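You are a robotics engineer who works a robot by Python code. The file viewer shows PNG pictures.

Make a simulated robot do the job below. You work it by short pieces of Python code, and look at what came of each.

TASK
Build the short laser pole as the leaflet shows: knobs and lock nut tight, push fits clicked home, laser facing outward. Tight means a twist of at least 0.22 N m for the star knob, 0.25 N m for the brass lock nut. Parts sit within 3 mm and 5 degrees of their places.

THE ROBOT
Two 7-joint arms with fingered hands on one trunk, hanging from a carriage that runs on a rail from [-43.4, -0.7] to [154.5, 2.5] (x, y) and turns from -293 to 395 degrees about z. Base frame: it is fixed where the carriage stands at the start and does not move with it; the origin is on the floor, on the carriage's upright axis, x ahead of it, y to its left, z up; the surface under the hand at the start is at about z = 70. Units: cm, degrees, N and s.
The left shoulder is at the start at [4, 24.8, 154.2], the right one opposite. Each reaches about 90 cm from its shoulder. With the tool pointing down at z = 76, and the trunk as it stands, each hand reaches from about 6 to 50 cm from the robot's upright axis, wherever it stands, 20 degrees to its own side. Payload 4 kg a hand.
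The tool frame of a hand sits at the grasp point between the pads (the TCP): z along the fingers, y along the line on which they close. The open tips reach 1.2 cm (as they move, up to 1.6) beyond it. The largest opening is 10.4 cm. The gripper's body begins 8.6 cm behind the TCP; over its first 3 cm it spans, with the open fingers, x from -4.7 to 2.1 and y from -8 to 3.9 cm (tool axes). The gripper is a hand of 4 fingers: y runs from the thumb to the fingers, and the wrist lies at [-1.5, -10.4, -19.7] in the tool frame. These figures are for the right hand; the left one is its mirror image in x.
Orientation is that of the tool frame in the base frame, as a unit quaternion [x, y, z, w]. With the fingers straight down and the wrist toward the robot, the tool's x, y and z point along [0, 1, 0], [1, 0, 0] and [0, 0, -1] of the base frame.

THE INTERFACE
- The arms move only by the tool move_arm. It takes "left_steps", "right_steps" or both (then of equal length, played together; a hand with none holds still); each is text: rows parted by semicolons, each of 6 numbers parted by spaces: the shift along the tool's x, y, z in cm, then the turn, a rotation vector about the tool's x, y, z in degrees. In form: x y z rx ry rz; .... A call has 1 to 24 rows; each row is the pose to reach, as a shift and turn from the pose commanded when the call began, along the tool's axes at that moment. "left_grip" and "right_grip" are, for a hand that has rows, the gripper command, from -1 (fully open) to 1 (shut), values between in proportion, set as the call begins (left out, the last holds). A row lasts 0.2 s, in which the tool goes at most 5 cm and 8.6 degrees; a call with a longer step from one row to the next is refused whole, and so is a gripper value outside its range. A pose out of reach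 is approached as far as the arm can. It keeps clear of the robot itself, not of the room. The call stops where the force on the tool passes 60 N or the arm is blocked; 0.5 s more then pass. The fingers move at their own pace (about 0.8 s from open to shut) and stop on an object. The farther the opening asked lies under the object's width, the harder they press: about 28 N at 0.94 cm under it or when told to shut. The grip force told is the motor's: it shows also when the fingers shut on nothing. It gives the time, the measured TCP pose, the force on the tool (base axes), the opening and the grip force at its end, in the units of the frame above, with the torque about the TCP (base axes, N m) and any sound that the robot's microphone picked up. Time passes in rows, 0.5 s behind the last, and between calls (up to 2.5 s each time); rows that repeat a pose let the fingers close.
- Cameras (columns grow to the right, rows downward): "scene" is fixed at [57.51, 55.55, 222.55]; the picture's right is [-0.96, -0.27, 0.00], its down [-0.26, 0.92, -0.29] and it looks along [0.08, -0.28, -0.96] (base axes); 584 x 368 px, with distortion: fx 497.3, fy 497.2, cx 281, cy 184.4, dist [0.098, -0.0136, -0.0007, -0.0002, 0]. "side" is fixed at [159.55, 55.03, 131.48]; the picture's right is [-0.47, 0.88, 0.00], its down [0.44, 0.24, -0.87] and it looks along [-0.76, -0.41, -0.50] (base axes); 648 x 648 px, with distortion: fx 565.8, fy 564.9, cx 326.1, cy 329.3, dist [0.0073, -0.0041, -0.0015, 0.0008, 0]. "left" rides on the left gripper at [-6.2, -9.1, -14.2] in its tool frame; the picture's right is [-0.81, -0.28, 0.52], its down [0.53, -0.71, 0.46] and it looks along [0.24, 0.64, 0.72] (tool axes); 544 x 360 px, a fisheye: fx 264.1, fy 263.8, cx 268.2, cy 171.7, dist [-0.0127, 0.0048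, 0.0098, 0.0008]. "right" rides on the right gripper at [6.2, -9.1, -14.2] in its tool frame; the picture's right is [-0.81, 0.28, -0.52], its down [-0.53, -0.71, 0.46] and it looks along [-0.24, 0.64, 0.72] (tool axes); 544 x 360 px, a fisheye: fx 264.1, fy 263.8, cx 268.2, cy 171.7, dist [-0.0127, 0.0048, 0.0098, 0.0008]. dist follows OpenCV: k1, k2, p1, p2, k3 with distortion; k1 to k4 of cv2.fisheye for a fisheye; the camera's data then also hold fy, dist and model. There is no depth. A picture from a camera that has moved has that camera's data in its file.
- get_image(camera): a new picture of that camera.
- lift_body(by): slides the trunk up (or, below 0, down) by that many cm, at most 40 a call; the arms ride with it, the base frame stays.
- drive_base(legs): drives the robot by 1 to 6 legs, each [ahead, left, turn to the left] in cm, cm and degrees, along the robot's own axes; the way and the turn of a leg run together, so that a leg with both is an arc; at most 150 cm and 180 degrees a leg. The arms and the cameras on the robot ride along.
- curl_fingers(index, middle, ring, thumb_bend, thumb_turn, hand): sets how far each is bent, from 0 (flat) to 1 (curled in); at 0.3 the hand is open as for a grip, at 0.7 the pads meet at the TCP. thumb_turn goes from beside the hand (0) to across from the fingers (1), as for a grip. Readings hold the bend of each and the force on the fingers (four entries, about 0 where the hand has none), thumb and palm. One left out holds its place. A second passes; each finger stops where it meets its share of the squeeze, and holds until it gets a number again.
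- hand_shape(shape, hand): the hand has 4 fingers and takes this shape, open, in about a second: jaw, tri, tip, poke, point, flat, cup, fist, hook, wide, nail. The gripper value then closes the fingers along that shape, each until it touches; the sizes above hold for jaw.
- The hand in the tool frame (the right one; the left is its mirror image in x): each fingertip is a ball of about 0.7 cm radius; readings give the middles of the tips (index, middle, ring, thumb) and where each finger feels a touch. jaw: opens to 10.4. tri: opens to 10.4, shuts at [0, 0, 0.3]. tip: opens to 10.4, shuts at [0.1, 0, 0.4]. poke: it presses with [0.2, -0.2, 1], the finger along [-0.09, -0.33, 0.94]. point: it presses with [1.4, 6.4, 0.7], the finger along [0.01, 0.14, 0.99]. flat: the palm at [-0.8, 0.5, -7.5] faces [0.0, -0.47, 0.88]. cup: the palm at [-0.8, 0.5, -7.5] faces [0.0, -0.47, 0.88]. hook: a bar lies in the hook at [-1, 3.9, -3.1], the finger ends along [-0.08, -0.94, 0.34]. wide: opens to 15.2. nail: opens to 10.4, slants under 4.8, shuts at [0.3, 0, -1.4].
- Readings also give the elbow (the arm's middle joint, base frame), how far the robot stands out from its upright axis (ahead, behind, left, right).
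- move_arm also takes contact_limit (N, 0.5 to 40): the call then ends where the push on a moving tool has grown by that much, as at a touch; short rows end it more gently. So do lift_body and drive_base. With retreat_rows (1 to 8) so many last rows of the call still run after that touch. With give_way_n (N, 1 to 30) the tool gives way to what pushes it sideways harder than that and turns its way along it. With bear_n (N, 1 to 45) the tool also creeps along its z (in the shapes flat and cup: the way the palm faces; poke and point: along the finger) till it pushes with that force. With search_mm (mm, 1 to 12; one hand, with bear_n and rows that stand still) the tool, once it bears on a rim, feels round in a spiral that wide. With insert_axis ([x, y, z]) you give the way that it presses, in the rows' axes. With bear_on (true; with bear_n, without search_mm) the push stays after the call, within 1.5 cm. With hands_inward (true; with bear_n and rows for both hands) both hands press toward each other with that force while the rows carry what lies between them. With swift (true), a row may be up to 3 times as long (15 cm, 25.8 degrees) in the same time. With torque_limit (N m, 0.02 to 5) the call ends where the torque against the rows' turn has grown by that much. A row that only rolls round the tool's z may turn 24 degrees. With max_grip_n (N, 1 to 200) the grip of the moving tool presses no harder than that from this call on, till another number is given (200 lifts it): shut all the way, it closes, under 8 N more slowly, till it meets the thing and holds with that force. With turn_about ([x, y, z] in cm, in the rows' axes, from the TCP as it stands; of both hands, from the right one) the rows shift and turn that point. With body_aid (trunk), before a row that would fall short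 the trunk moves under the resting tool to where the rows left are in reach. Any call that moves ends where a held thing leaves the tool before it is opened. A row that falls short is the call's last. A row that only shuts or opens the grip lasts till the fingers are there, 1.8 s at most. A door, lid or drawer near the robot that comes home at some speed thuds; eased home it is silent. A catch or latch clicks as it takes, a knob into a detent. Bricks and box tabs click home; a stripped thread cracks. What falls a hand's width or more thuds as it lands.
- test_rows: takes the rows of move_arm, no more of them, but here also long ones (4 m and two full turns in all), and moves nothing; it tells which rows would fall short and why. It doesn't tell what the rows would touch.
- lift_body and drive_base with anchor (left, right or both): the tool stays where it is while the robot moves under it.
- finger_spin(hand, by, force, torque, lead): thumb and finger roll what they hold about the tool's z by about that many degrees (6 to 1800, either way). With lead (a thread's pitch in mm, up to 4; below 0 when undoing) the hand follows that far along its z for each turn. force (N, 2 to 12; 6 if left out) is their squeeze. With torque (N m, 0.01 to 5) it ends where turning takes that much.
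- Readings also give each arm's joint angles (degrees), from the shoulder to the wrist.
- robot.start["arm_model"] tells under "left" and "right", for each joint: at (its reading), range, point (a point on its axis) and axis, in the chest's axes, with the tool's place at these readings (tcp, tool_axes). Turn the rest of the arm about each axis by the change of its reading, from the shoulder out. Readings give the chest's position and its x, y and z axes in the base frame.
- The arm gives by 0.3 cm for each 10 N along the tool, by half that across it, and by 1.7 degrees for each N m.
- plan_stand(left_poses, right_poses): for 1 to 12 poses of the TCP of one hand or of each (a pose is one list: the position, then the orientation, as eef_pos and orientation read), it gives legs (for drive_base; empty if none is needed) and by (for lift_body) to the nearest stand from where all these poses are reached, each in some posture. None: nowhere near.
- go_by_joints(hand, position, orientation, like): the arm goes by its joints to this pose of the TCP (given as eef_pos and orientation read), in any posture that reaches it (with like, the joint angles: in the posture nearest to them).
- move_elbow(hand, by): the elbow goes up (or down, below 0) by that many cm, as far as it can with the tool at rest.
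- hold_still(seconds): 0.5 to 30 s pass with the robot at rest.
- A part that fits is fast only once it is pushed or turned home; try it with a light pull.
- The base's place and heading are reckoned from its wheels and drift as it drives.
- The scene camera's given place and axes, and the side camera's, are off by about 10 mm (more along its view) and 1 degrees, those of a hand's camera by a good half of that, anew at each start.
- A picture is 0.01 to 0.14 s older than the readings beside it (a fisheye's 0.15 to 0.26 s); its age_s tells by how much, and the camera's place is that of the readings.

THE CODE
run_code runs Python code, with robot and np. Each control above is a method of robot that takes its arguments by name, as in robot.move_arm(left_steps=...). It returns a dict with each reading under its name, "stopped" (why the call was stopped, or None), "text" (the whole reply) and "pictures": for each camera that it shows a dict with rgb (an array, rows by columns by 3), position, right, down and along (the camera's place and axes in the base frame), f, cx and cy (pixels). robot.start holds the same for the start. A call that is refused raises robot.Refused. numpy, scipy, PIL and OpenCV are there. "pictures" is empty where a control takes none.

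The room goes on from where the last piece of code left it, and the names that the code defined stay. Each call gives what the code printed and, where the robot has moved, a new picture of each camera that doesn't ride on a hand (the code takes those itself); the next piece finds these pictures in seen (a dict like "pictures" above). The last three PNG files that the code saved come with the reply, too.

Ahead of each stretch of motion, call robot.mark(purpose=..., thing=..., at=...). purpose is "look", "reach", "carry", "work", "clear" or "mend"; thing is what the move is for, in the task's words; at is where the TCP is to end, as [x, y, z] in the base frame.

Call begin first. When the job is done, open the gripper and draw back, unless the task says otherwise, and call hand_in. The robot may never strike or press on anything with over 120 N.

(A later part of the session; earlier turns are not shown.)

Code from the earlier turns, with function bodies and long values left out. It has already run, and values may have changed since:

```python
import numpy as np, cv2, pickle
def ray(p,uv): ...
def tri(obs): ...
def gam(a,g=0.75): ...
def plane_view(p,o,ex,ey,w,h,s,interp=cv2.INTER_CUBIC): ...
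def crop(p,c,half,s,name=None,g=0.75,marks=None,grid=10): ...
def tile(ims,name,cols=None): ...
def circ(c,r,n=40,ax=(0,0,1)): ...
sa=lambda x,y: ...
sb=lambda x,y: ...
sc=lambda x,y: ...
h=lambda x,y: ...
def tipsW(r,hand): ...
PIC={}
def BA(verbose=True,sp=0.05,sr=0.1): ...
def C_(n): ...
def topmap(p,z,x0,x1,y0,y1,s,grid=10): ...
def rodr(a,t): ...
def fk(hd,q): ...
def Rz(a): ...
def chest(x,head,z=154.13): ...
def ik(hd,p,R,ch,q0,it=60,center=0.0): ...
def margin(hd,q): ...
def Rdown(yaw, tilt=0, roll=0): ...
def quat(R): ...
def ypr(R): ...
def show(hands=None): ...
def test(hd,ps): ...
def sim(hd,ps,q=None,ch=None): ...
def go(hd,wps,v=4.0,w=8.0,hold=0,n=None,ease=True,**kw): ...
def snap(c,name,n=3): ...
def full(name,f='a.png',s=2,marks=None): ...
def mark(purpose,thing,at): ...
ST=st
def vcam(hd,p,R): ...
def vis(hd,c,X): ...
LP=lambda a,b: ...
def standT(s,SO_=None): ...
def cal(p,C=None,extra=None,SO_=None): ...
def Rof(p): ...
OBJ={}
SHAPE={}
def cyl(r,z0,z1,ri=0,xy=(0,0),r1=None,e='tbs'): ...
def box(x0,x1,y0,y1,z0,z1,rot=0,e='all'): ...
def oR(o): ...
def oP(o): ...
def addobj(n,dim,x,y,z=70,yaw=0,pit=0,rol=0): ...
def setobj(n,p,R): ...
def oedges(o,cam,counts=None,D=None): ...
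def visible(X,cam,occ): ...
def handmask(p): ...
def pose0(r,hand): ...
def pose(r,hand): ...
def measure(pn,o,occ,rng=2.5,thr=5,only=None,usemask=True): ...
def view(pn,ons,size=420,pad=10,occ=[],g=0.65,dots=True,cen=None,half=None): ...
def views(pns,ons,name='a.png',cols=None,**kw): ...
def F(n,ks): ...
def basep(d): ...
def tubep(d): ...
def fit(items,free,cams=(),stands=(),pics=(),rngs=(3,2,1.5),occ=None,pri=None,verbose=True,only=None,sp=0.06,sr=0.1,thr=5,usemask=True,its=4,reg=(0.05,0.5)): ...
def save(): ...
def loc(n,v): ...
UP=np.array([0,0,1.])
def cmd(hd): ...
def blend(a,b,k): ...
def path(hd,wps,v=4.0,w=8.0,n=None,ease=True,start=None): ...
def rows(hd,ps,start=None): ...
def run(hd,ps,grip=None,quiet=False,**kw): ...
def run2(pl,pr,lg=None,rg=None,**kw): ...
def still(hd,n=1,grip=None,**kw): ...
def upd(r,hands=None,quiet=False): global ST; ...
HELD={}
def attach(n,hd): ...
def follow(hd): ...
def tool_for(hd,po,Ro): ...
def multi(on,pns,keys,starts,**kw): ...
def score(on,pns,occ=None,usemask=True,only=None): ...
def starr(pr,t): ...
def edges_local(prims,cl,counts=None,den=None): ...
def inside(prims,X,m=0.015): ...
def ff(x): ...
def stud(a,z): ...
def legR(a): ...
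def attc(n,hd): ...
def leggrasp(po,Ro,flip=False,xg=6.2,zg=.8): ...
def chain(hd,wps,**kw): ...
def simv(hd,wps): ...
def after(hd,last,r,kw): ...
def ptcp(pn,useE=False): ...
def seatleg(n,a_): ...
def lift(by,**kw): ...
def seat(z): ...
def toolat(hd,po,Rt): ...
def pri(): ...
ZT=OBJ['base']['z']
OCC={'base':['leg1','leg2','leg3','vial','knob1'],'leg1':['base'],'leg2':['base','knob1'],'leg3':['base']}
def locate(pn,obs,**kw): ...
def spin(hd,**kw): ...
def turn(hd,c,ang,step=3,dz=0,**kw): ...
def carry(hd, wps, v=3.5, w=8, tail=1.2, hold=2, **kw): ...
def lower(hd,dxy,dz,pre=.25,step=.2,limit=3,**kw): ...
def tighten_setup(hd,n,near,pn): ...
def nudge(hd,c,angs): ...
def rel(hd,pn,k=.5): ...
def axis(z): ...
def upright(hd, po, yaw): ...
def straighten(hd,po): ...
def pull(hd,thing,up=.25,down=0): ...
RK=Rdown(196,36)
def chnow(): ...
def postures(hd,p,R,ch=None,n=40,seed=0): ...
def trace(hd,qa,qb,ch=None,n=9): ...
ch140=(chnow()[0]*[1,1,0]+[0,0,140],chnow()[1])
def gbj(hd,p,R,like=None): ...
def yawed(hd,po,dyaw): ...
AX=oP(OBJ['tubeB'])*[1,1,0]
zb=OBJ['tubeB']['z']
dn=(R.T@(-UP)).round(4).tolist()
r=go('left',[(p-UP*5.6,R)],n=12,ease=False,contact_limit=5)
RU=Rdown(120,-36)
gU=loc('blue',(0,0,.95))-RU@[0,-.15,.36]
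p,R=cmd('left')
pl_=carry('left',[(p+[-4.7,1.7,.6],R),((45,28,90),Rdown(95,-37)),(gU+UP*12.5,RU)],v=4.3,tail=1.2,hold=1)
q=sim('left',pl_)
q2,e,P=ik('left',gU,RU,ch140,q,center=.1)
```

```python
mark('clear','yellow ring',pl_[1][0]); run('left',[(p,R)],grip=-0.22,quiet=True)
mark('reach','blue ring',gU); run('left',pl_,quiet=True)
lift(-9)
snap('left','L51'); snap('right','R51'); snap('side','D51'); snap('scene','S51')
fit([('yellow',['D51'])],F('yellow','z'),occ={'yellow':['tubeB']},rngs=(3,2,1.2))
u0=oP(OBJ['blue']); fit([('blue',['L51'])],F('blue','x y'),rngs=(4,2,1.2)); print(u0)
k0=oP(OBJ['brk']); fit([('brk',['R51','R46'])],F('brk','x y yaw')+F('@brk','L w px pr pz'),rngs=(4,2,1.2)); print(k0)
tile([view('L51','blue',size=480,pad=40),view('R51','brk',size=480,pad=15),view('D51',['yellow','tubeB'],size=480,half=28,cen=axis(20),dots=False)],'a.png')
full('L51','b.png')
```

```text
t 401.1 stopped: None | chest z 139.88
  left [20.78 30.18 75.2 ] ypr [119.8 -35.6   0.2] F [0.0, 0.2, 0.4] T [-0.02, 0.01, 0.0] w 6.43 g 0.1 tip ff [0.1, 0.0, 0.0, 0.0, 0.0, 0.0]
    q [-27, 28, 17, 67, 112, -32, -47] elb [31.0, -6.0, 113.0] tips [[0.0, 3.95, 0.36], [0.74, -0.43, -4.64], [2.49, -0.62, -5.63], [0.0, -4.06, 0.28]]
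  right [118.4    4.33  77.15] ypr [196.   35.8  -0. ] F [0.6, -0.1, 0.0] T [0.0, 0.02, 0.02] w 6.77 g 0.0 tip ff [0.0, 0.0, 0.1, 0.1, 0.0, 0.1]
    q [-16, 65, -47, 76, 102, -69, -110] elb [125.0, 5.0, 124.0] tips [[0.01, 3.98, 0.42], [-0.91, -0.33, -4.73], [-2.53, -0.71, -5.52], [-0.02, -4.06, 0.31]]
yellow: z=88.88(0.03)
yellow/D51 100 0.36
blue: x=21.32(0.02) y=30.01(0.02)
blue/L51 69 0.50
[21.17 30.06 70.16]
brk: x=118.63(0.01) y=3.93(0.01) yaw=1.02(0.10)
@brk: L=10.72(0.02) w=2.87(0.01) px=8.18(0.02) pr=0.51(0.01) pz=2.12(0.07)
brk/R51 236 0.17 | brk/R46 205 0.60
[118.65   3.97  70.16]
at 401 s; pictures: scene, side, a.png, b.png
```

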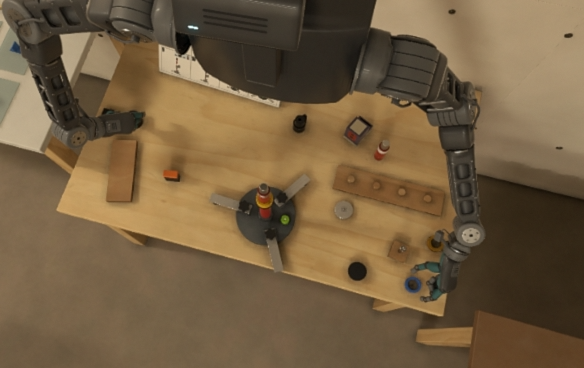

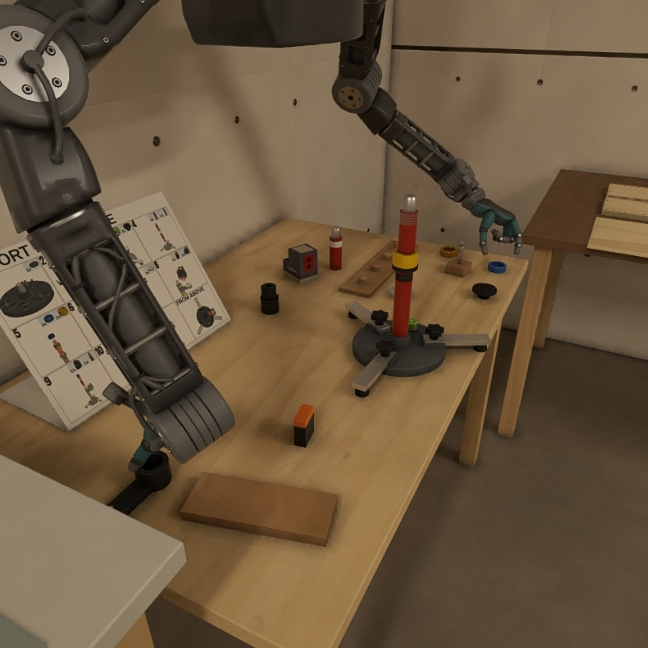

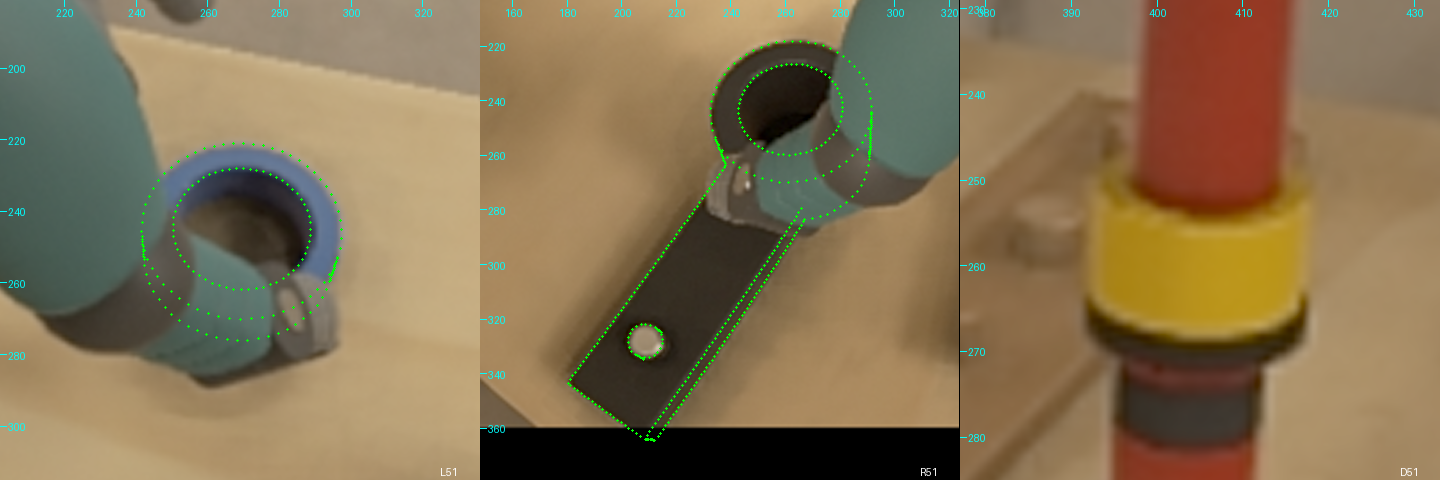

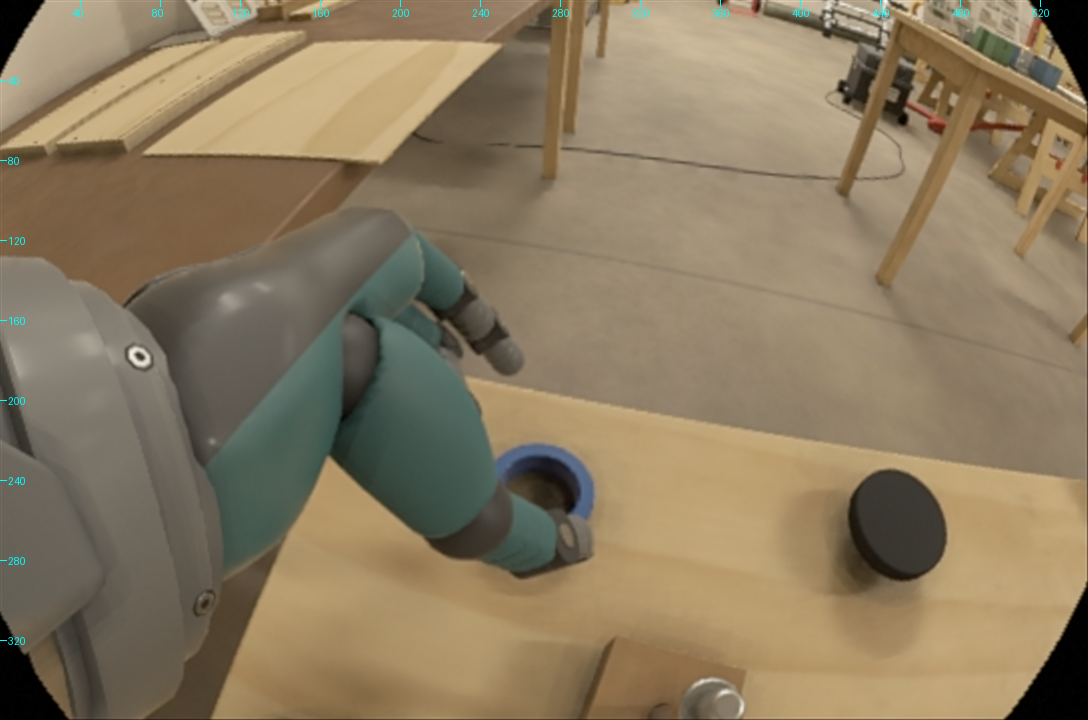

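```python
rel('left','L51',.6); rel('right','R51',.6)
gU=loc('blue',(0,0,.95))-RU@[0,-.15,.36]; gK=loc('brk',(0,0,2.55))-RK@[.05,-.15,.36]
pl_=path('left',[(gU+UP*2.2,RU),(gU,RU)],n=6); pr_=path('right',[(gK+UP*2.4,RK),(gK,RK)],n=6)
mark('reach','blue ring',gU)
run2(pl_+pl_[-1:],pr_+pr_[-1:],contact_limit=5)
snap('left','L52'); snap('right','R52'); snap('side','D52')
fit([('blue',['L52']),('head',['L52'])],[],pics=['L52'],rngs=(3,2,1.2)); fit([('brk',['R52'])],[],pics=['R52'],rngs=(3,2,1.2))
for hd,n,pn,z in(('left','blue','L52',.95),('right','brk','R52',2.55)):
    p,R=ptcp(pn,True); T_=p+np.array(ST[hd+'_fingertips'])@R.T; print(n,(T_[[0,3]].mean(0)-oP(OBJ[n])),R.T@(loc(n,(0,0,z))-p))
tile([view('L52','blue',size=480,pad=30),view('D52','blue',size=480,pad=20),view('R52','brk',size=480,pad=15)],'a.png')
```

```text
t 403.3 stopped: None | chest z 139.87
  >> left joints allow a turn about the tool's z of: [30.0, -10.0] | right joints allow a turn about the tool's z of: [60.0, -90.0]
  left [21.09 30.23 71.49] ypr [119.6 -36.3  -0.2] F [-0.2, -0.1, 0.3] T [0.02, 0.02, -0.01] w 6.43 g 0.0 tip ff [0.1, 0.0, 0.1, 0.0, 0.1, 0.0]
    q [-19, 24, 19, 54, 113, -37, -58] elb [33.0, -3.0, 111.0] tips [[0.0, 3.95, 0.36], [0.74, -0.43, -4.64], [2.49, -0.62, -5.63], [0.0, -4.06, 0.28]]
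  right [118.69   4.1   72.96] ypr [196.   35.8  -0. ] F [1.0, -0.4, -0.9] T [0.02, -0.01, -0.01] w 6.77 g 0.0 tip ff [0.1, 0.0, 0.1, 0.0, 0.0, 0.0]
    q [-11, 57, -48, 64, 99, -71, -114] elb [122.0, 5.0, 120.0] tips [[0.01, 3.98, 0.42], [-0.91, -0.33, -4.73], [-2.53, -0.71, -5.52], [-0.02, -4.06, 0.31]]

L52 [ 0.02  0.14 -0.05  0.07  0.01  0.12] blue/L52 110 0.52 | head/L52 109 0.27

R52 [-0.12  0.16  0.02  0.13  0.11  0.03] brk/R52 298 0.23
blue [-0.1   0.22  1.03] [ 0.07 -0.29  0.37]
brk [-0.21  0.01  2.44] [ 0.11 -0.24  0.31]
at 403 s; pictures: scene, side, a.png
```

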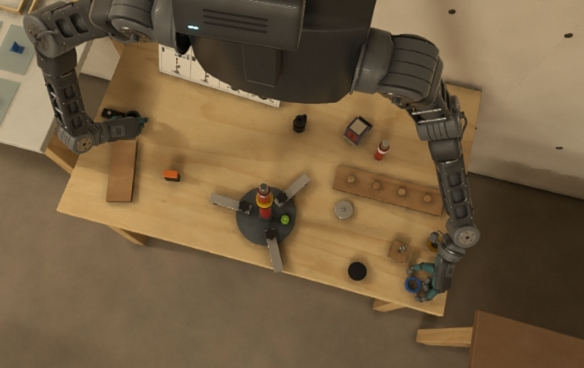

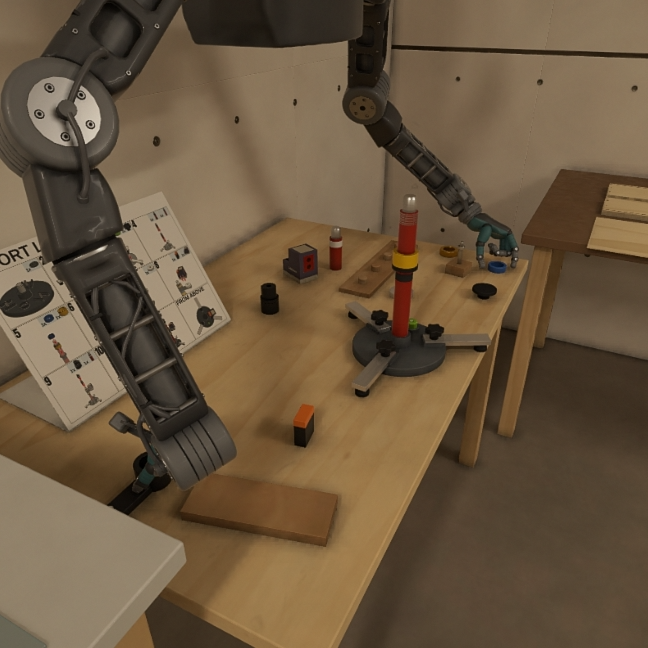

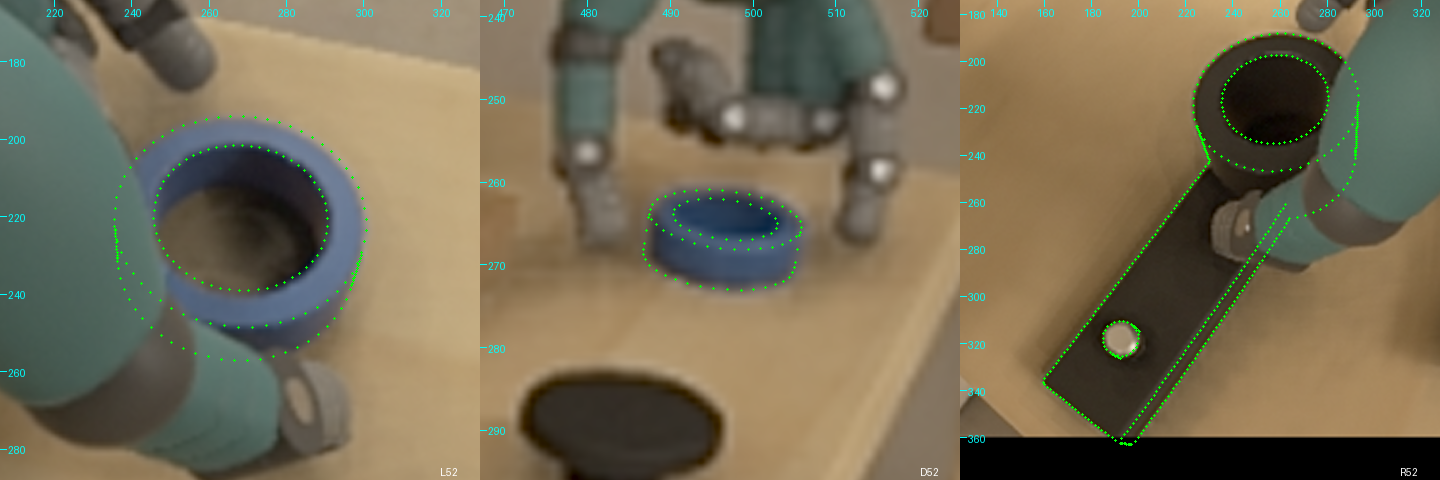

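```python
run2([cmd('left')],[cmd('right')],lg=1,rg=1,max_grip_n=14)
snap('left','L53'); snap('right','R53'); snap('side','D53')
PIC['L53']['E']=PIC['L52']['E'].copy(); PIC['R53']['E']=PIC['R52']['E'].copy()
fit([('blue',['L53','L52'][:1])],F('blue','x y')+F('@blue','r ri'),rngs=(3,2,1.2)); fit([('brk',['R53'])],F('brk','x y yaw'),rngs=(3,2,1.2))
rel('left','L53'); rel('right','R53'); attc('blue','left'); attc('brk','right'); print(HELD['left'][1],HELD['right'][1])
mark('carry','blue ring',cmd('left')[0]+UP*9); lift(9); follow('left'); follow('right')
snap('left','L54'); snap('right','R54'); snap('side','D54')
fit([('blue',['L54','D54'])],F('blue','x y z pit rol'),rngs=(3,2,1.2)); fit([('brk',['R54','D54'])],F('brk','x y z yaw pit rol'),rngs=(3,2,1.2))
tile([view('L54','blue',size=400,pad=30),view('D54','blue',size=400,pad=20),view('R54','brk',size=400,pad=15),view('D54','brk',size=400,pad=15)],'a.png',4)
```

```text
t 405.3 stopped: None | chest z 139.87
  >> left joints allow a turn about the tool's z of: [30.0, -10.0] | right joints allow a turn about the tool's z of: [60.0, -90.0]
  left [21.08 30.25 71.51] ypr [119.6 -36.3  -0.2] F [0.3, -0.4, 0.2] T [0.0, -0.03, 0.01] w 3.69 g 14.3 tip ff [13.1, 0.1, 0.0, 0.1, 13.2, 0.0]
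    q [-19, 24, 19, 54, 113, -37, -57] elb [33.0, -3.0, 111.0] tips [[0.01, 2.43, 0.34], [0.81, -0.48, -5.36], [2.56, -0.71, -6.16], [0.0, -2.93, 0.3]]
     left_mean force [-0.01, -0.14, 0.03]
     left_touch [[0.0, 2.04, 0.47], None, None, [0.13, -2.31, 0.29]]
  right [118.68   4.11  72.95] ypr [196.   35.8  -0. ] F [0.1, 0.4, -0.6] T [-0.02, -0.02, 0.01] w 4.21 g 13.9 tip ff [13.4, 0.0, 0.1, 0.1, 13.3, 0.1]
    q [-11, 57, -48, 64, 99, -71, -114] elb [122.0, 5.0, 120.0] tips [[-0.11, 2.61, 0.37], [-0.83, -0.21, -5.24], [-2.47, -0.7, -6.12], [0.02, -3.24, 0.26]]
     right_mean force [-0.15, 0.09, 0.1]
     right_touch [[-0.1, 2.25, 0.38], None, None, [-0.11, -2.82, 0.25]]
blue: x=21.36(0.02) y=30.01(0.02)
@blue: r=2.23(0.02) ri=1.62(0.01)
blue/L53 81 0.18
brk: x=118.68(0.01) y=4.11(0.01) yaw=0.67(0.11)
brk/R53 276 0.22
[ 0.62 -0.32  1.17] [-1.5  -0.35  2.28]
t 407.0 stopped: None | chest z 148.87
  left [21.13 30.03 80.37] ypr [119.9 -36.2  -0.2] F [0.3, 0.3, 0.3] T [-0.01, 0.01, -0.01] w 3.68 g 13.8 tip ff [13.8, 0.1, 0.0, 0.0, 13.7, 0.0]
    q [-20, 24, 18, 55, 115, -36, -58] elb [33.0, -3.0, 120.0] tips [[-0.01, 2.45, 0.34], [0.76, -0.26, -5.98], [2.59, -0.38, -6.63], [0.0, -2.93, 0.3]]
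     left_touch [[-0.04, 2.19, 0.36], None, None, [0.09, -2.42, 0.28]]
  right [118.57   4.06  81.9 ] ypr [196.   35.8  -0. ] F [0.3, -0.9, -0.5] T [0.03, 0.01, 0.02] w 4.2 g 14.2 tip ff [13.4, 0.0, 0.0, 0.0, 13.4, 0.0]
    q [-11, 57, -49, 64, 99, -71, -114] elb [123.0, 5.0, 129.0] tips [[-0.11, 2.61, 0.37], [-0.86, -0.28, -5.9], [-2.5, -0.44, -6.57], [-0.04, -3.25, 0.31]]
     right_touch [[-0.07, 2.2, 0.32], None, None, [-0.11, -2.72, 0.25]]
blue: x=21.47(0.02) y=30.01(0.04) z=79.23(0.04) pit=0.63(0.94) rol=1.80(1.06)
blue/L54 81 0.22 | blue/D54 50 0.46
brk: x=118.77(0.01) y=4.04(0.02) z=78.99(0.03) yaw=0.76(0.16) pit=0.59(0.28) rol=1.67(0.32)
brk/R54 270 0.17 | brk/D54 264 0.36
at 407 s; pictures: scene, side, a.png
```

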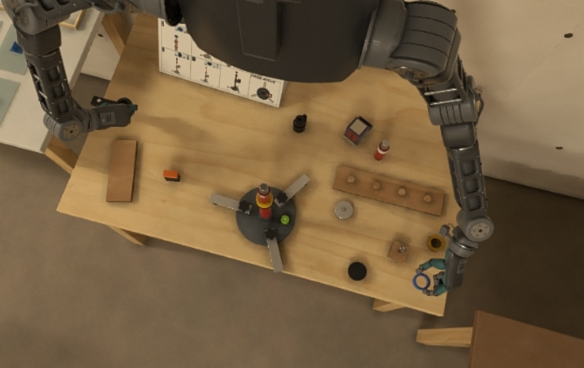

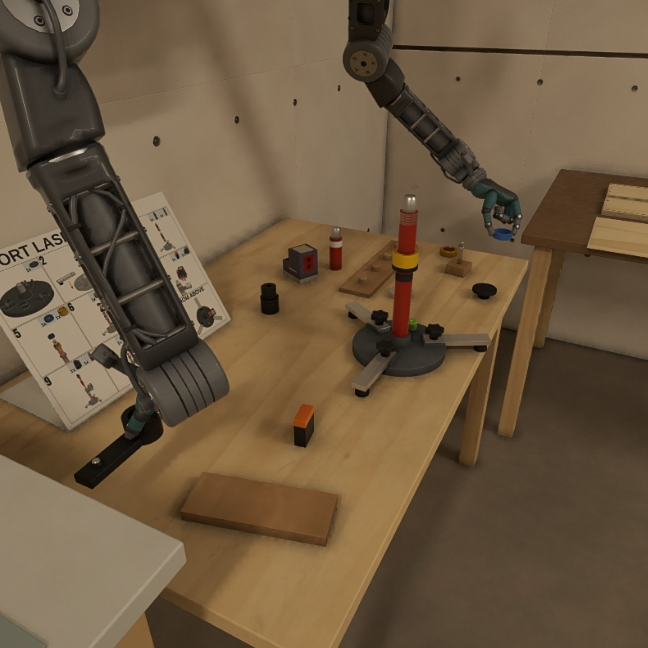

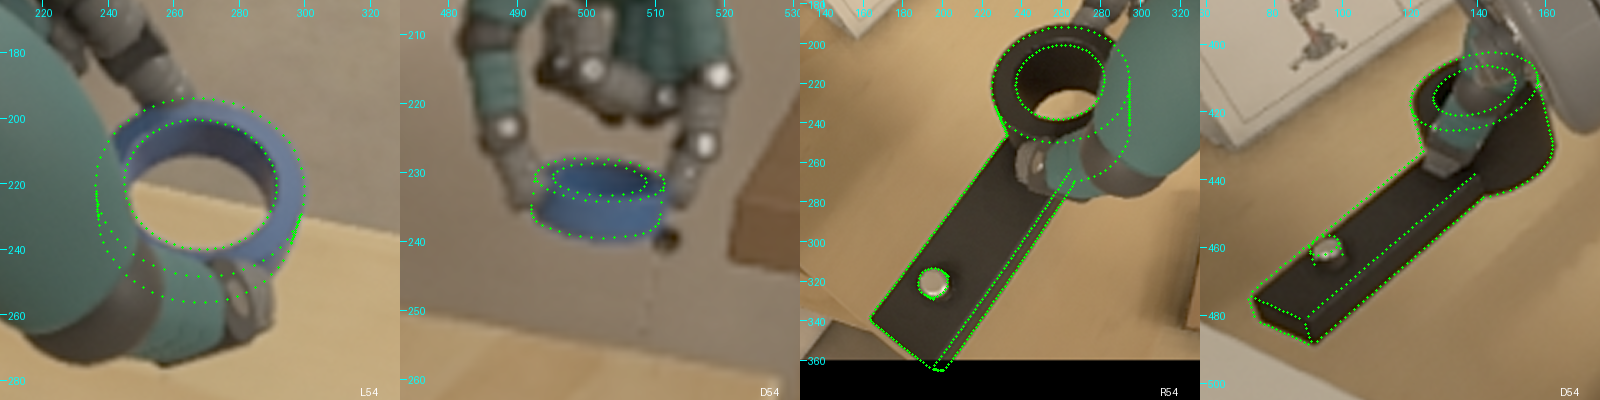

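```python
for k_ in('yellow','blue','nut'): SHAPE[k_]=lambda d:[cyl(d['r'],0,d['h'],ri=d['ri'],e='tbsi')]
SHAPE['brk']=lambda d:[cyl(d['r'],0,d['h'],ri=d['ri'],e='tbsi'),box(1.9,d['L'],-d['w']/2,d['w']/2,d['z0'],d['z1']),cyl(d['pr'],d['z1'],d['pz'],xy=(d['px'],0),e='ts')]
OBJ['blue'].update(pit=0,rol=.5); follow('left'); attc('blue','left')
AX=np.array([69.02,22.19,0]); OBJ['tubeB'].update(x=69.0,y=22.19,z=88.15); zb=88.15; OBJ['spig'].update(x=69.03,y=22.19,z=101.53); OBJ['yellow'].update(x=69.0,y=22.19)
p,R=cmd('left'); hv,Rh=yawed('left',AX+UP*(101.53+.7),-52)
ps=carry('left',[(p+[3,-.5,5],Rz(-4)@R),((48,26,98),Rz(-35)@R),(hv+[-4.8,.8,1.4],Rh),(hv,Rh)],v=4.2,tail=1)
sim('left',ps); test('left',ps)
```

```text
sim err 0.01 margin 10 elbow ymin -16 [-33.  32. -29. 131.  31. -41.  18.] [ 31. -10. 124.]
test: every row is in reach
left fingertips at the last pose, as now bent (base frame): [[70.1, 25.0, 103.2], [65.1, 24.1, 107.8], [63.3, 24.6, 107.3], [68.1, 20.0, 103.3]]
at 407 s; pictures: scene, side
```

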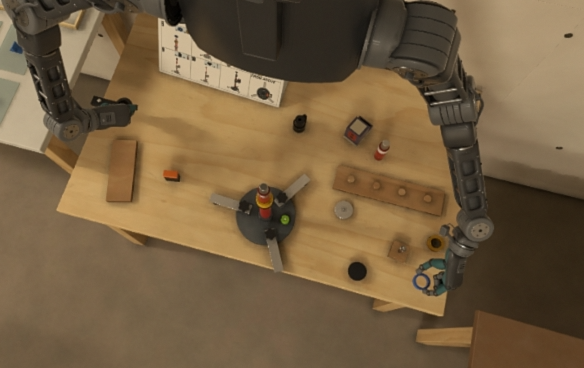

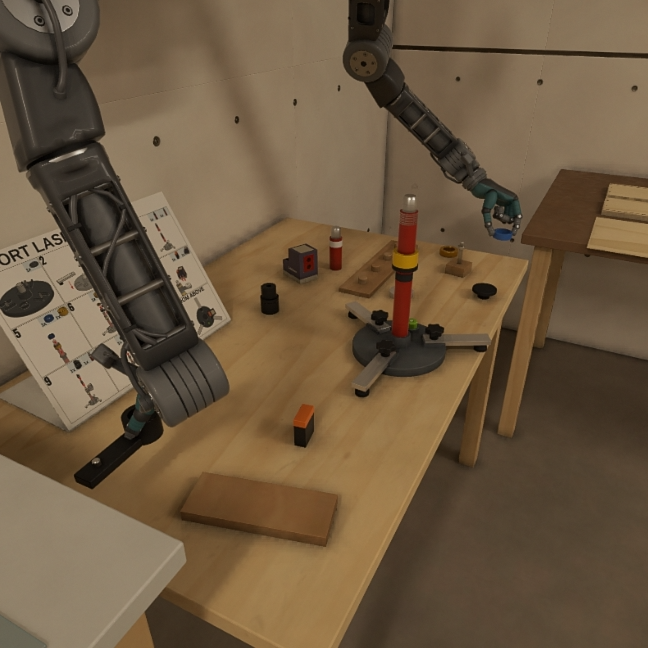

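```python
mark('carry','blue ring',hv); run('left',ps); follow('left')
snap('left','L55'); snap('side','D55'); snap('scene','S55')
for k_ in('base','leg1','leg2','leg3','knob1','knob2','knob3','vial','tubeA','tubeB','yellow','spig'): OCC[k_]=list(set(OCC.get(k_,[])+['blue']))
OCC['yellow']+=['tubeB']
locate('L55',['base','leg1','leg3','knob3','tubeB','yellow','spig'])
multi('blue',['L55','D55','S55'],'x y z pit rol',[{},dict(x=.3),dict(x=-.3),dict(y=.3),dict(y=-.3)],rngs=(3,2))
print('ring - spigot',oP(OBJ['blue'])-oP(OBJ['spig']),'axis',oR(OBJ['blue'])[:,2].round(3))
tile([view('L55',['blue','spig'],size=450,occ=['blue','spig']),view('D55',['blue','spig'],size=450,occ=['blue','spig'],half=30,cen=axis(31))],'a.png')
```

```text
t 410.7 stopped: None | chest z 148.9
  >> left joints allow a turn about the tool's z of: [310.0, -40.0]
  left [ 68.94  22.71 103.41] ypr [ 68.2 -36.    0.1] F [0.5, -0.1, 0.6] T [0.03, -0.01, 0.01] w 3.7 g 13.8 tip ff [13.5, 0.0, 0.0, 0.0, 13.4, 0.0]
    q [-37, 25, -24, 131, 33, -45, 9] elb [35.0, -12.0, 123.0] tips [[-0.01, 2.45, 0.34], [0.76, -0.26, -5.98], [2.59, -0.38, -6.63], [0.0, -2.93, 0.3]]
     left_touch [[-0.02, 2.18, 0.39], None, None, [0.1, -2.37, 0.25]]
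    off target [-0.03  0.15 -0.13]

L55 [0.05 0.08 0.09 0.   0.08 0.01] base/L55 311 0.43 | leg1/L55 144 0.26 | leg3/L55 27 0.29 | knob3/L55 69 0.36 | tubeB/L55 136 0.45 | yellow/L55 123 0.58 | spig/L55 46 0.82
blue: x=69.04(0.02) y=22.44(0.01) z=102.05(0.02) pit=1.14(0.62) rol=0.09(0.62)
blue/L55 111 0.24 | blue/D55 66 0.62 | blue/S55 60 0.48
ring - spigot [0.01 0.25 0.52] axis [ 0.01 -0.02  1.  ]
at 411 s; pictures: scene, side, a.png
```

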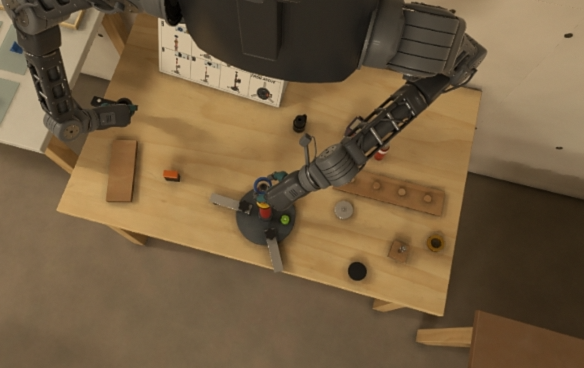

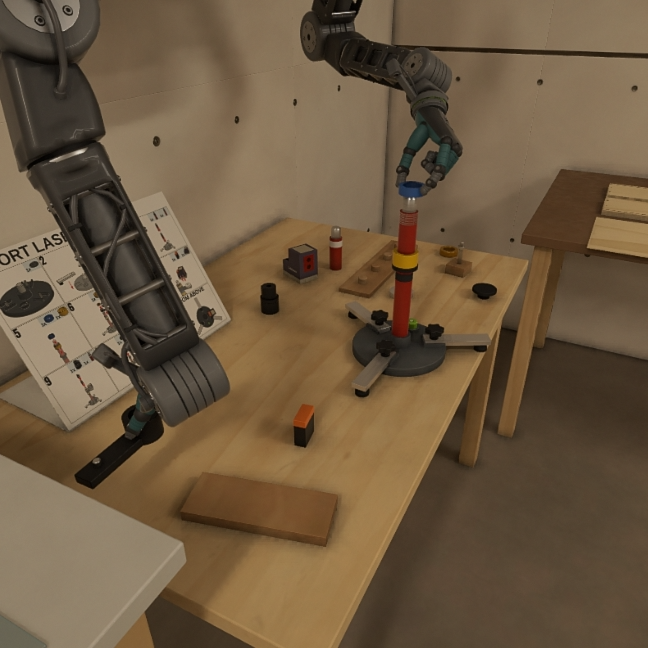

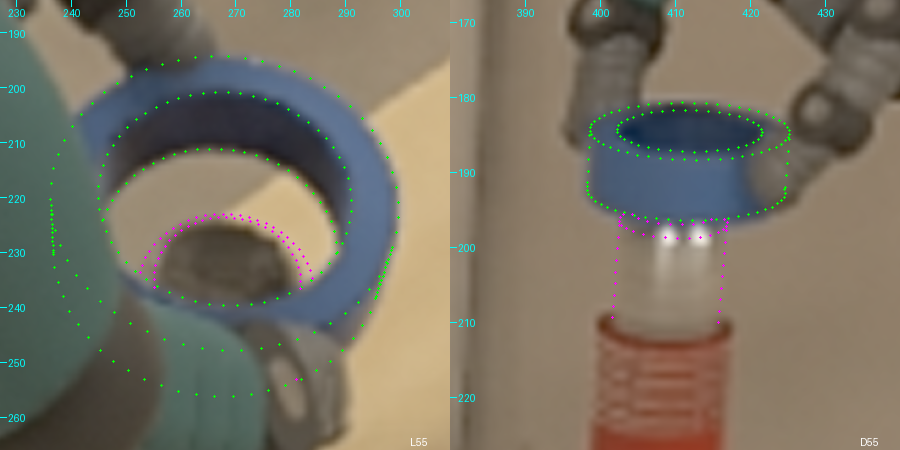

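```python
def slide_on(hd,n,dxy,zseat,thing,zsh=98.8):
    p,R=cmd(hd); z0=OBJ[n]['z']; d=np.array([dxy[0],dxy[1],0.]); off=pose(ST,hd)[0][2]-z0
    zs=np.r_[np.linspace(z0,zsh+.6,6)[1:],np.arange(zsh+.3,zsh-.8,-.3)]; zs=np.r_[zs,np.linspace(zs[-1],zseat-.3,int((zs[-1]-zseat)/.7)+2)[1:]]
    ps=[(p+d-UP*(z0-z),R) for z in zs]; ps=[(p+d*.8-UP*.1,R)]+ps
    mark('carry',thing,ps[-1][0]); r=run(hd,ps,contact_limit=4); z=pose(r,hd)[0][2]-off; print('bottom at',z)
    if z>zsh-.5 and z<zsh+.6:
        p,R=cmd(hd); r=run(hd,[(p,R)]*3,bear_n=4,search_mm=3,insert_axis=(R.T@(-UP)).round(4).tolist()); z=pose(r,hd)[0][2]-off; print('after search',z)
        if z<zsh-.8 and z>zseat+.3:
            p,R=cmd(hd); r=go(hd,[(p-UP*(z-zseat+.35),R)],n=int((z-zseat)/.5)+2,ease=False,contact_limit=5); z=pose(r,hd)[0][2]-off; print('end',z)
    return z
z=slide_on('left','blue',(0,-.2),91.28,'blue ring')
snap('left','L56'); snap('side','D56')
setobj('blue',AX+UP*z,np.eye(3)); fit([('blue',['D56'])],F('blue','z'),occ={'blue':['tubeB']},rngs=(3,2,1.2))
tile([view('L56',['blue','tubeB'],size=480,occ=['yellow','tubeB','blue']),view('D56',['blue','yellow'],size=480,occ=['yellow','tubeB','blue'],half=45,cen=axis(24))],'a.png')
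```

```text
t 413.4 stopped: stopped in row 11 (left hand): the force on the tool changed by as much as was asked; the commanded pose now lies on the row's line, as far along as the tool got | chest z 148.9
  >> left joints allow a turn about the tool's z of: [300.0, -40.0] | stopped in row 11 (left hand): the force on the tool changed by as much as was asked; the commanded pose now lies on the row's line, as far along as the tool got
  left [ 69.11  22.47 100.24] ypr [ 68.2 -36.    0.1] F [-0.8, -0.7, 1.3] T [-0.03, 0.02, -0.01] w 3.79 g 14.3 tip ff [14.2, 0.0, 0.1, 0.0, 14.3, 0.1]
    q [-36, 25, -26, 125, 35, -41, 7] elb [35.0, -12.0, 123.0] tips [[0.05, 2.38, 0.41], [0.76, -0.26, -5.98], [2.59, -0.38, -6.63], [0.0, -2.93, 0.3]]
     left_touch [[0.09, 2.07, 0.38], None, None, [-0.06, -2.41, 0.39]]
    off target [0.15 0.05 7.83]
bottom at 98.884736160706
t 423.9 stopped: None | chest z 148.9
  >> left joints allow a turn about the tool's z of: [20.0, -40.0] | the left tool went since the first touch: [-0.08, -0.12, -5.63]
  left [69.   22.4  94.73] ypr [ 66.8 -36.1  -1.6] F [0.4, -0.2, -1.3] T [0.01, 0.02, 0.02] w 3.78 g 13.7 tip ff [13.7, 0.1, 0.0, 0.0, 14.0, 0.1]
    q [-32, 27, -30, 114, 42, -31, 0] elb [34.0, -9.0, 122.0] tips [[0.05, 2.38, 0.41], [0.76, -0.26, -5.98], [2.59, -0.38, -6.63], [-0.07, -3.02, 0.34]]
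     left_mean force [0.14, -0.3, 0.48]
     left_touch [[-0.01, 1.99, 0.44], None, None, [0.13, -2.46, 0.3]]
    off target [-0.11 -0.07 -5.51]
after search 93.37473616070601
t 425.8 stopped: stopped in row 6 (left hand): the force on the tool changed by as much as was asked; the commanded pose now lies on the row's line, as far along as the tool got | chest z 148.89
  >> left joints allow a turn about the tool's z of: [10.0, -40.0] | stopped in row 6 (left hand): the force on the tool changed by as much as was asked; the commanded pose now lies on the row's line, as far along as the tool got
  left [68.91 22.56 92.75] ypr [ 66.8 -36.1  -1.6] F [-0.1, -2.2, 1.9] T [-0.02, -0.01, -0.02] w 3.85 g 13.9 tip ff [13.2, 0.0, 0.0, 0.0, 14.4, 0.0]
    q [-30, 27, -31, 110, 44, -28, -2] elb [34.0, -9.0, 121.0] tips [[0.09, 2.35, 0.4], [0.76, -0.26, -5.98], [2.59, -0.38, -6.63], [-0.09, -3.02, 0.27]]
     left_touch [[0.04, 1.96, 0.41], None, None, [-0.08, -2.52, 0.3]]
    off target [-0.09  0.16  0.46]
end 91.394736160706
blue: z=91.41(0.04)
blue/D56 37 0.42
at 426 s; pictures: scene, side, a.png
```

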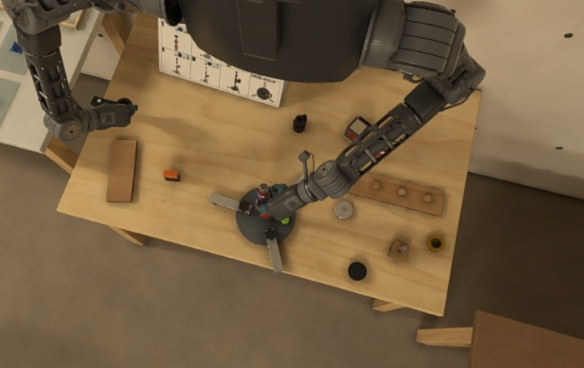

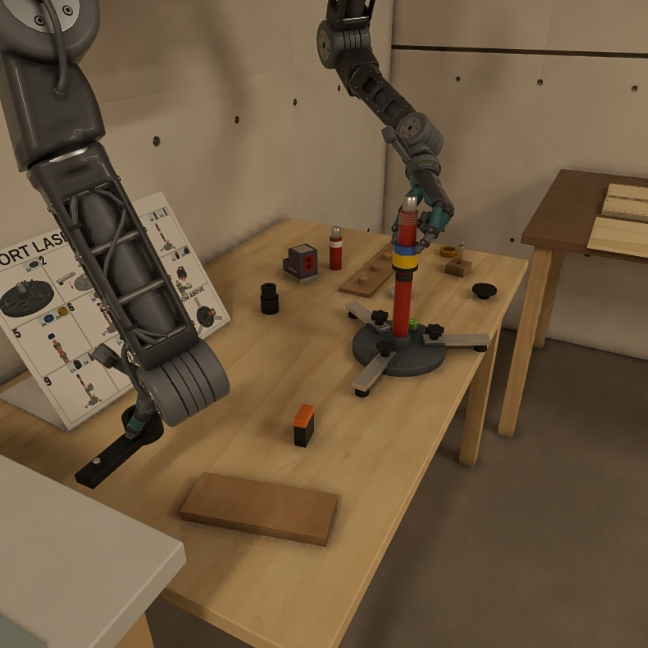

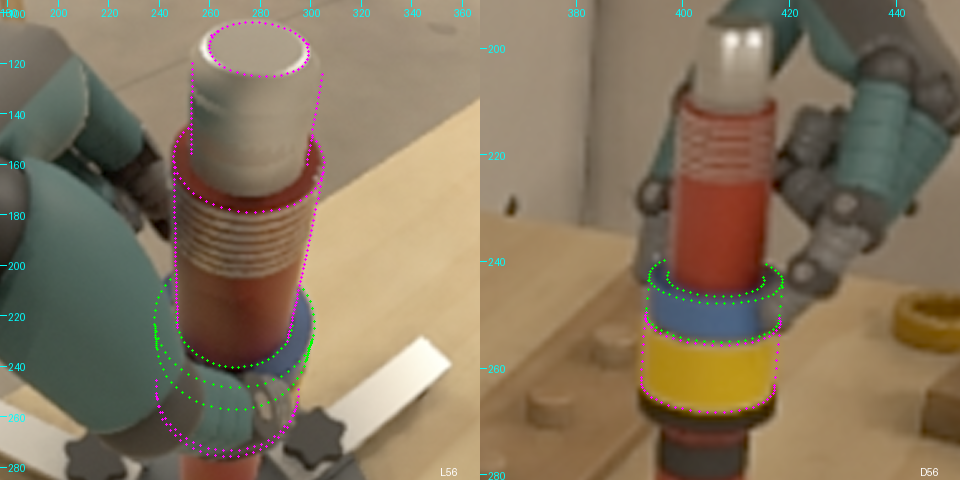

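```python
c=C_('D52'); p,R=ptcp('L52',True)
for nm,uv in(('dip',(497.5,252)),('pip',(508.5,252.5)),('tip',(490.5,246)),('low',(497,256))):
    r_=R.T@ray(c,uv)[0]; o_=R.T@(c['position']-p)
    print(nm,[ (o_+r_*(x-o_[0])/r_[0]).round(1).tolist() for x in(.4,1.0)])
fit([('nut',['S51','D50','S47','D47','S0'])],F('nut','x y')+F('@nut','r h ri'),rngs=(2,1.2)); OBJ['nut']['z']=ZT
RN=Rdown(115); gN=loc('nut',(0,0,1.1))-RN@[0,-.15,.36]
p,R=cmd('left')
pl_=carry('left',[(p+[-4.6,1.9,.6],R),((42,22,90),Rdown(90,-20)),(gN+[2.5,.5,10],Rdown(112,-3)),(gN+UP*4,RN)],v=4.4,tail=1.2,hold=1)
sim('left',pl_); test('left',pl_)
follow('right'); fit([('brk',['R54','D54'])],F('brk','x y z yaw pit rol'),rngs=(2,1.2)); rel('right','R54'); attc('brk','right')
BYAW=OBJ['base']['yaw']+.3-90
hv,Rh=tool_for('right',AX+UP*(101.53+.7),Rz(BYAW)); p,R=cmd('right')
pr_=carry('right',[(p+[-3,1,5],Rz(-4)@R),((95,15,99),Rz(-45)@R),(hv+[5,-.5,1.4],Rz(5)@Rh),(hv,Rh)],v=4.2,tail=1)
q=sim('right',pr_); test('right',pr_); sim('right',path('right',[(hv-UP*9.5,Rh)],start=pr_[-1]),q); print(len(pl_),len(pr_),ypr(Rh))
```

```text
dip [[0.4, 0.3, -3.4], [1.0, 0.5, -3.5]]
pip [[0.4, 3.1, -3.2], [1.0, 3.3, -3.3]]
tip [[0.4, -1.5, -5.0], [1.0, -1.3, -5.1]]
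low [[0.4, 0.1, -2.3], [1.0, 0.3, -2.4]]
nut: x=17.10(0.04) y=15.96(0.03)
@nut: r=2.40(0.03) h=1.57(0.04) ri=1.50(0.03)
nut/S51 71 0.24 | nut/D50 79 0.34 | nut/S47 77 0.19 | nut/D47 77 0.33 | nut/S0 77 0.25
sim err 0.01 margin 10 elbow ymin -15 [-37.  31.   2.  67.  29.   1.  18.] [ 30. -10. 125.]
test: every row is in reach
left fingertips at the last pose, as now bent (base frame): [[16.0, 18.3, 75.0], [16.5, 15.6, 81.3], [14.9, 14.7, 82.0], [18.5, 13.4, 75.1]]
brk: x=118.77(0.01) y=4.04(0.02) z=79.00(0.03) yaw=0.78(0.16) pit=0.53(0.28) rol=1.52(0.32)
brk/R54 278 0.18 | brk/D54 264 0.31
sim err 0.01 margin 6 elbow ymin -3 [-23.  38. -48. 133.  -3. -40.  62.] [115.  -2. 123.]
test: every row is in reach
right fingertips at the last pose, as now bent (base frame): [[68.3, 25.2, 104.8], [73.3, 23.6, 109.3], [75.0, 23.8, 108.9], [69.8, 19.6, 104.9]]
sim err 0.00 margin 14 elbow ymin -2 [-20.  35. -51. 115.  -7. -26.  66.] [113.  -1. 122.]
16 18 [104.69  37.32   0.03]
at 426 s; pictures: scene, side
```

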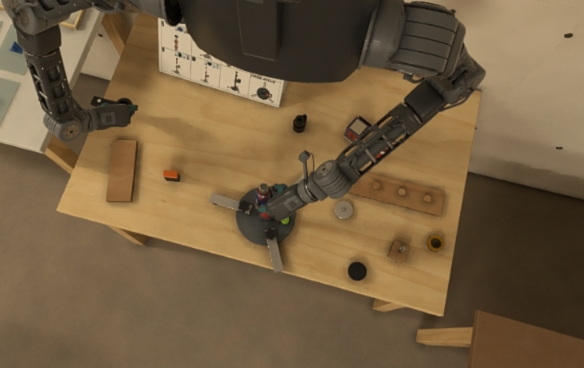

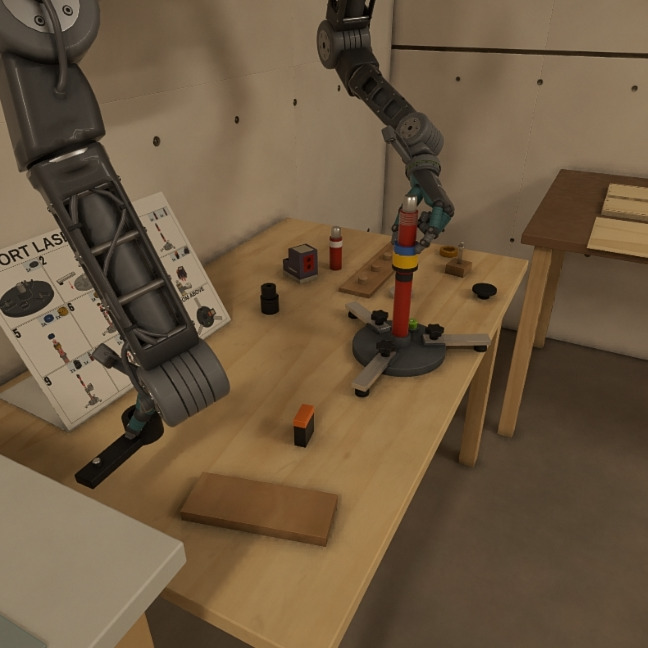

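```python
p,R=cmd('left'); mark('clear','blue ring',pl_[1][0]); run('left',[(p,R)],grip=-0.22,quiet=True)
mark('carry','bracket',hv); run2(pl_,pr_); follow('right')
snap('right','R57'); snap('side','D57'); snap('scene','S57'); snap('left','L57')
for k_ in('base','leg1','leg2','leg3','knob1','knob2','knob3','vial','tubeA','tubeB','yellow','spig','blue'): OCC[k_]=list(set(OCC.get(k_,[])+['brk']))
OCC['blue']+=['tubeB']
locate('R57',['base','leg2','leg3','knob1','knob2','tubeB','yellow','blue','spig','disc','rack'])
multi('brk',['R57','D57','S57'],'x y z yaw pit rol',[{},dict(x=.3),dict(x=-.3),dict(y=.3),dict(y=-.3)],rngs=(3,2))
print('collar - spigot',oP(OBJ['brk'])-oP(OBJ['spig']),'axis',oR(OBJ['brk'])[:,2].round(3),'yaw',OBJ['brk']['yaw'],BYAW)
tile([view('R57',['brk','spig','yellow'],size=520,occ=['brk','spig','tubeB']),view('D57',['brk','spig'],size=520,occ=['brk','spig']),view('L57','nut',size=520,pad=20)],'a.png')
```

```text
t 431.4 stopped: None | chest z 148.88
  >> left joints allow a turn about the tool's z of: [100.0, -40.0] | right joints allow a turn about the tool's z of: [40.0, -50.0]
  left [17.09 16.21 75.45] ypr [114.7  -0.3  -0.2] F [-0.4, 0.7, 0.3] T [0.01, 0.0, 0.05] w 6.34 g 0.0 tip ff [0.1, 0.1, 0.0, 0.0, 0.0, 0.0]
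    q [-37, 32, 1, 66, 44, 2, 5] elb [30.0, -10.0, 125.0] tips [[-0.01, 3.93, 0.36], [0.95, -0.48, -4.75], [2.49, -0.68, -5.68], [-0.08, -4.04, 0.27]]
  right [ 69.17  22.55 105.11] ypr [104.6  37.4   0.3] F [0.2, -0.5, -0.6] T [0.02, 0.0, 0.02] w 4.08 g 13.7 tip ff [13.2, 0.0, 0.0, 0.0, 13.1, 0.0]
    q [-36, 25, -35, 133, 9, -41, 36] elb [109.0, -9.0, 123.0] tips [[-0.11, 2.5, 0.41], [-0.86, -0.28, -5.9], [-2.5, -0.44, -6.57], [0.04, -3.24, 0.31]]
     right_touch [[-0.15, 2.08, 0.45], None, None, [-0.02, -2.65, 0.31]]

R57 [0.02 0.07 0.12 0.02 0.11 0.15] base/R57 302 0.45 | leg2/R57 18 0.58 | leg3/R57 86 0.32 | knob2/R57 72 0.39 | tubeB/R57 97 0.29 | yellow/R57 84 0.45 | blue/R57 100 0.37 | spig/R57 24 0.81 | disc/R57 78 0.27 | rack/R57 214 0.27
brk: x=69.15(0.02) y=22.29(0.01) z=102.29(0.02) yaw=-91.00(0.14) pit=1.44(0.19) rol=3.56(0.33)
brk/R57 296 0.27 | brk/D57 207 0.32 | brk/S57 164 0.38
collar - spigot [0.12 0.1  0.76] axis [-0.06 -0.02  1.  ] yaw -90.99696184508731 -90.46370341285501
at 431 s; pictures: scene, side, a.png
```

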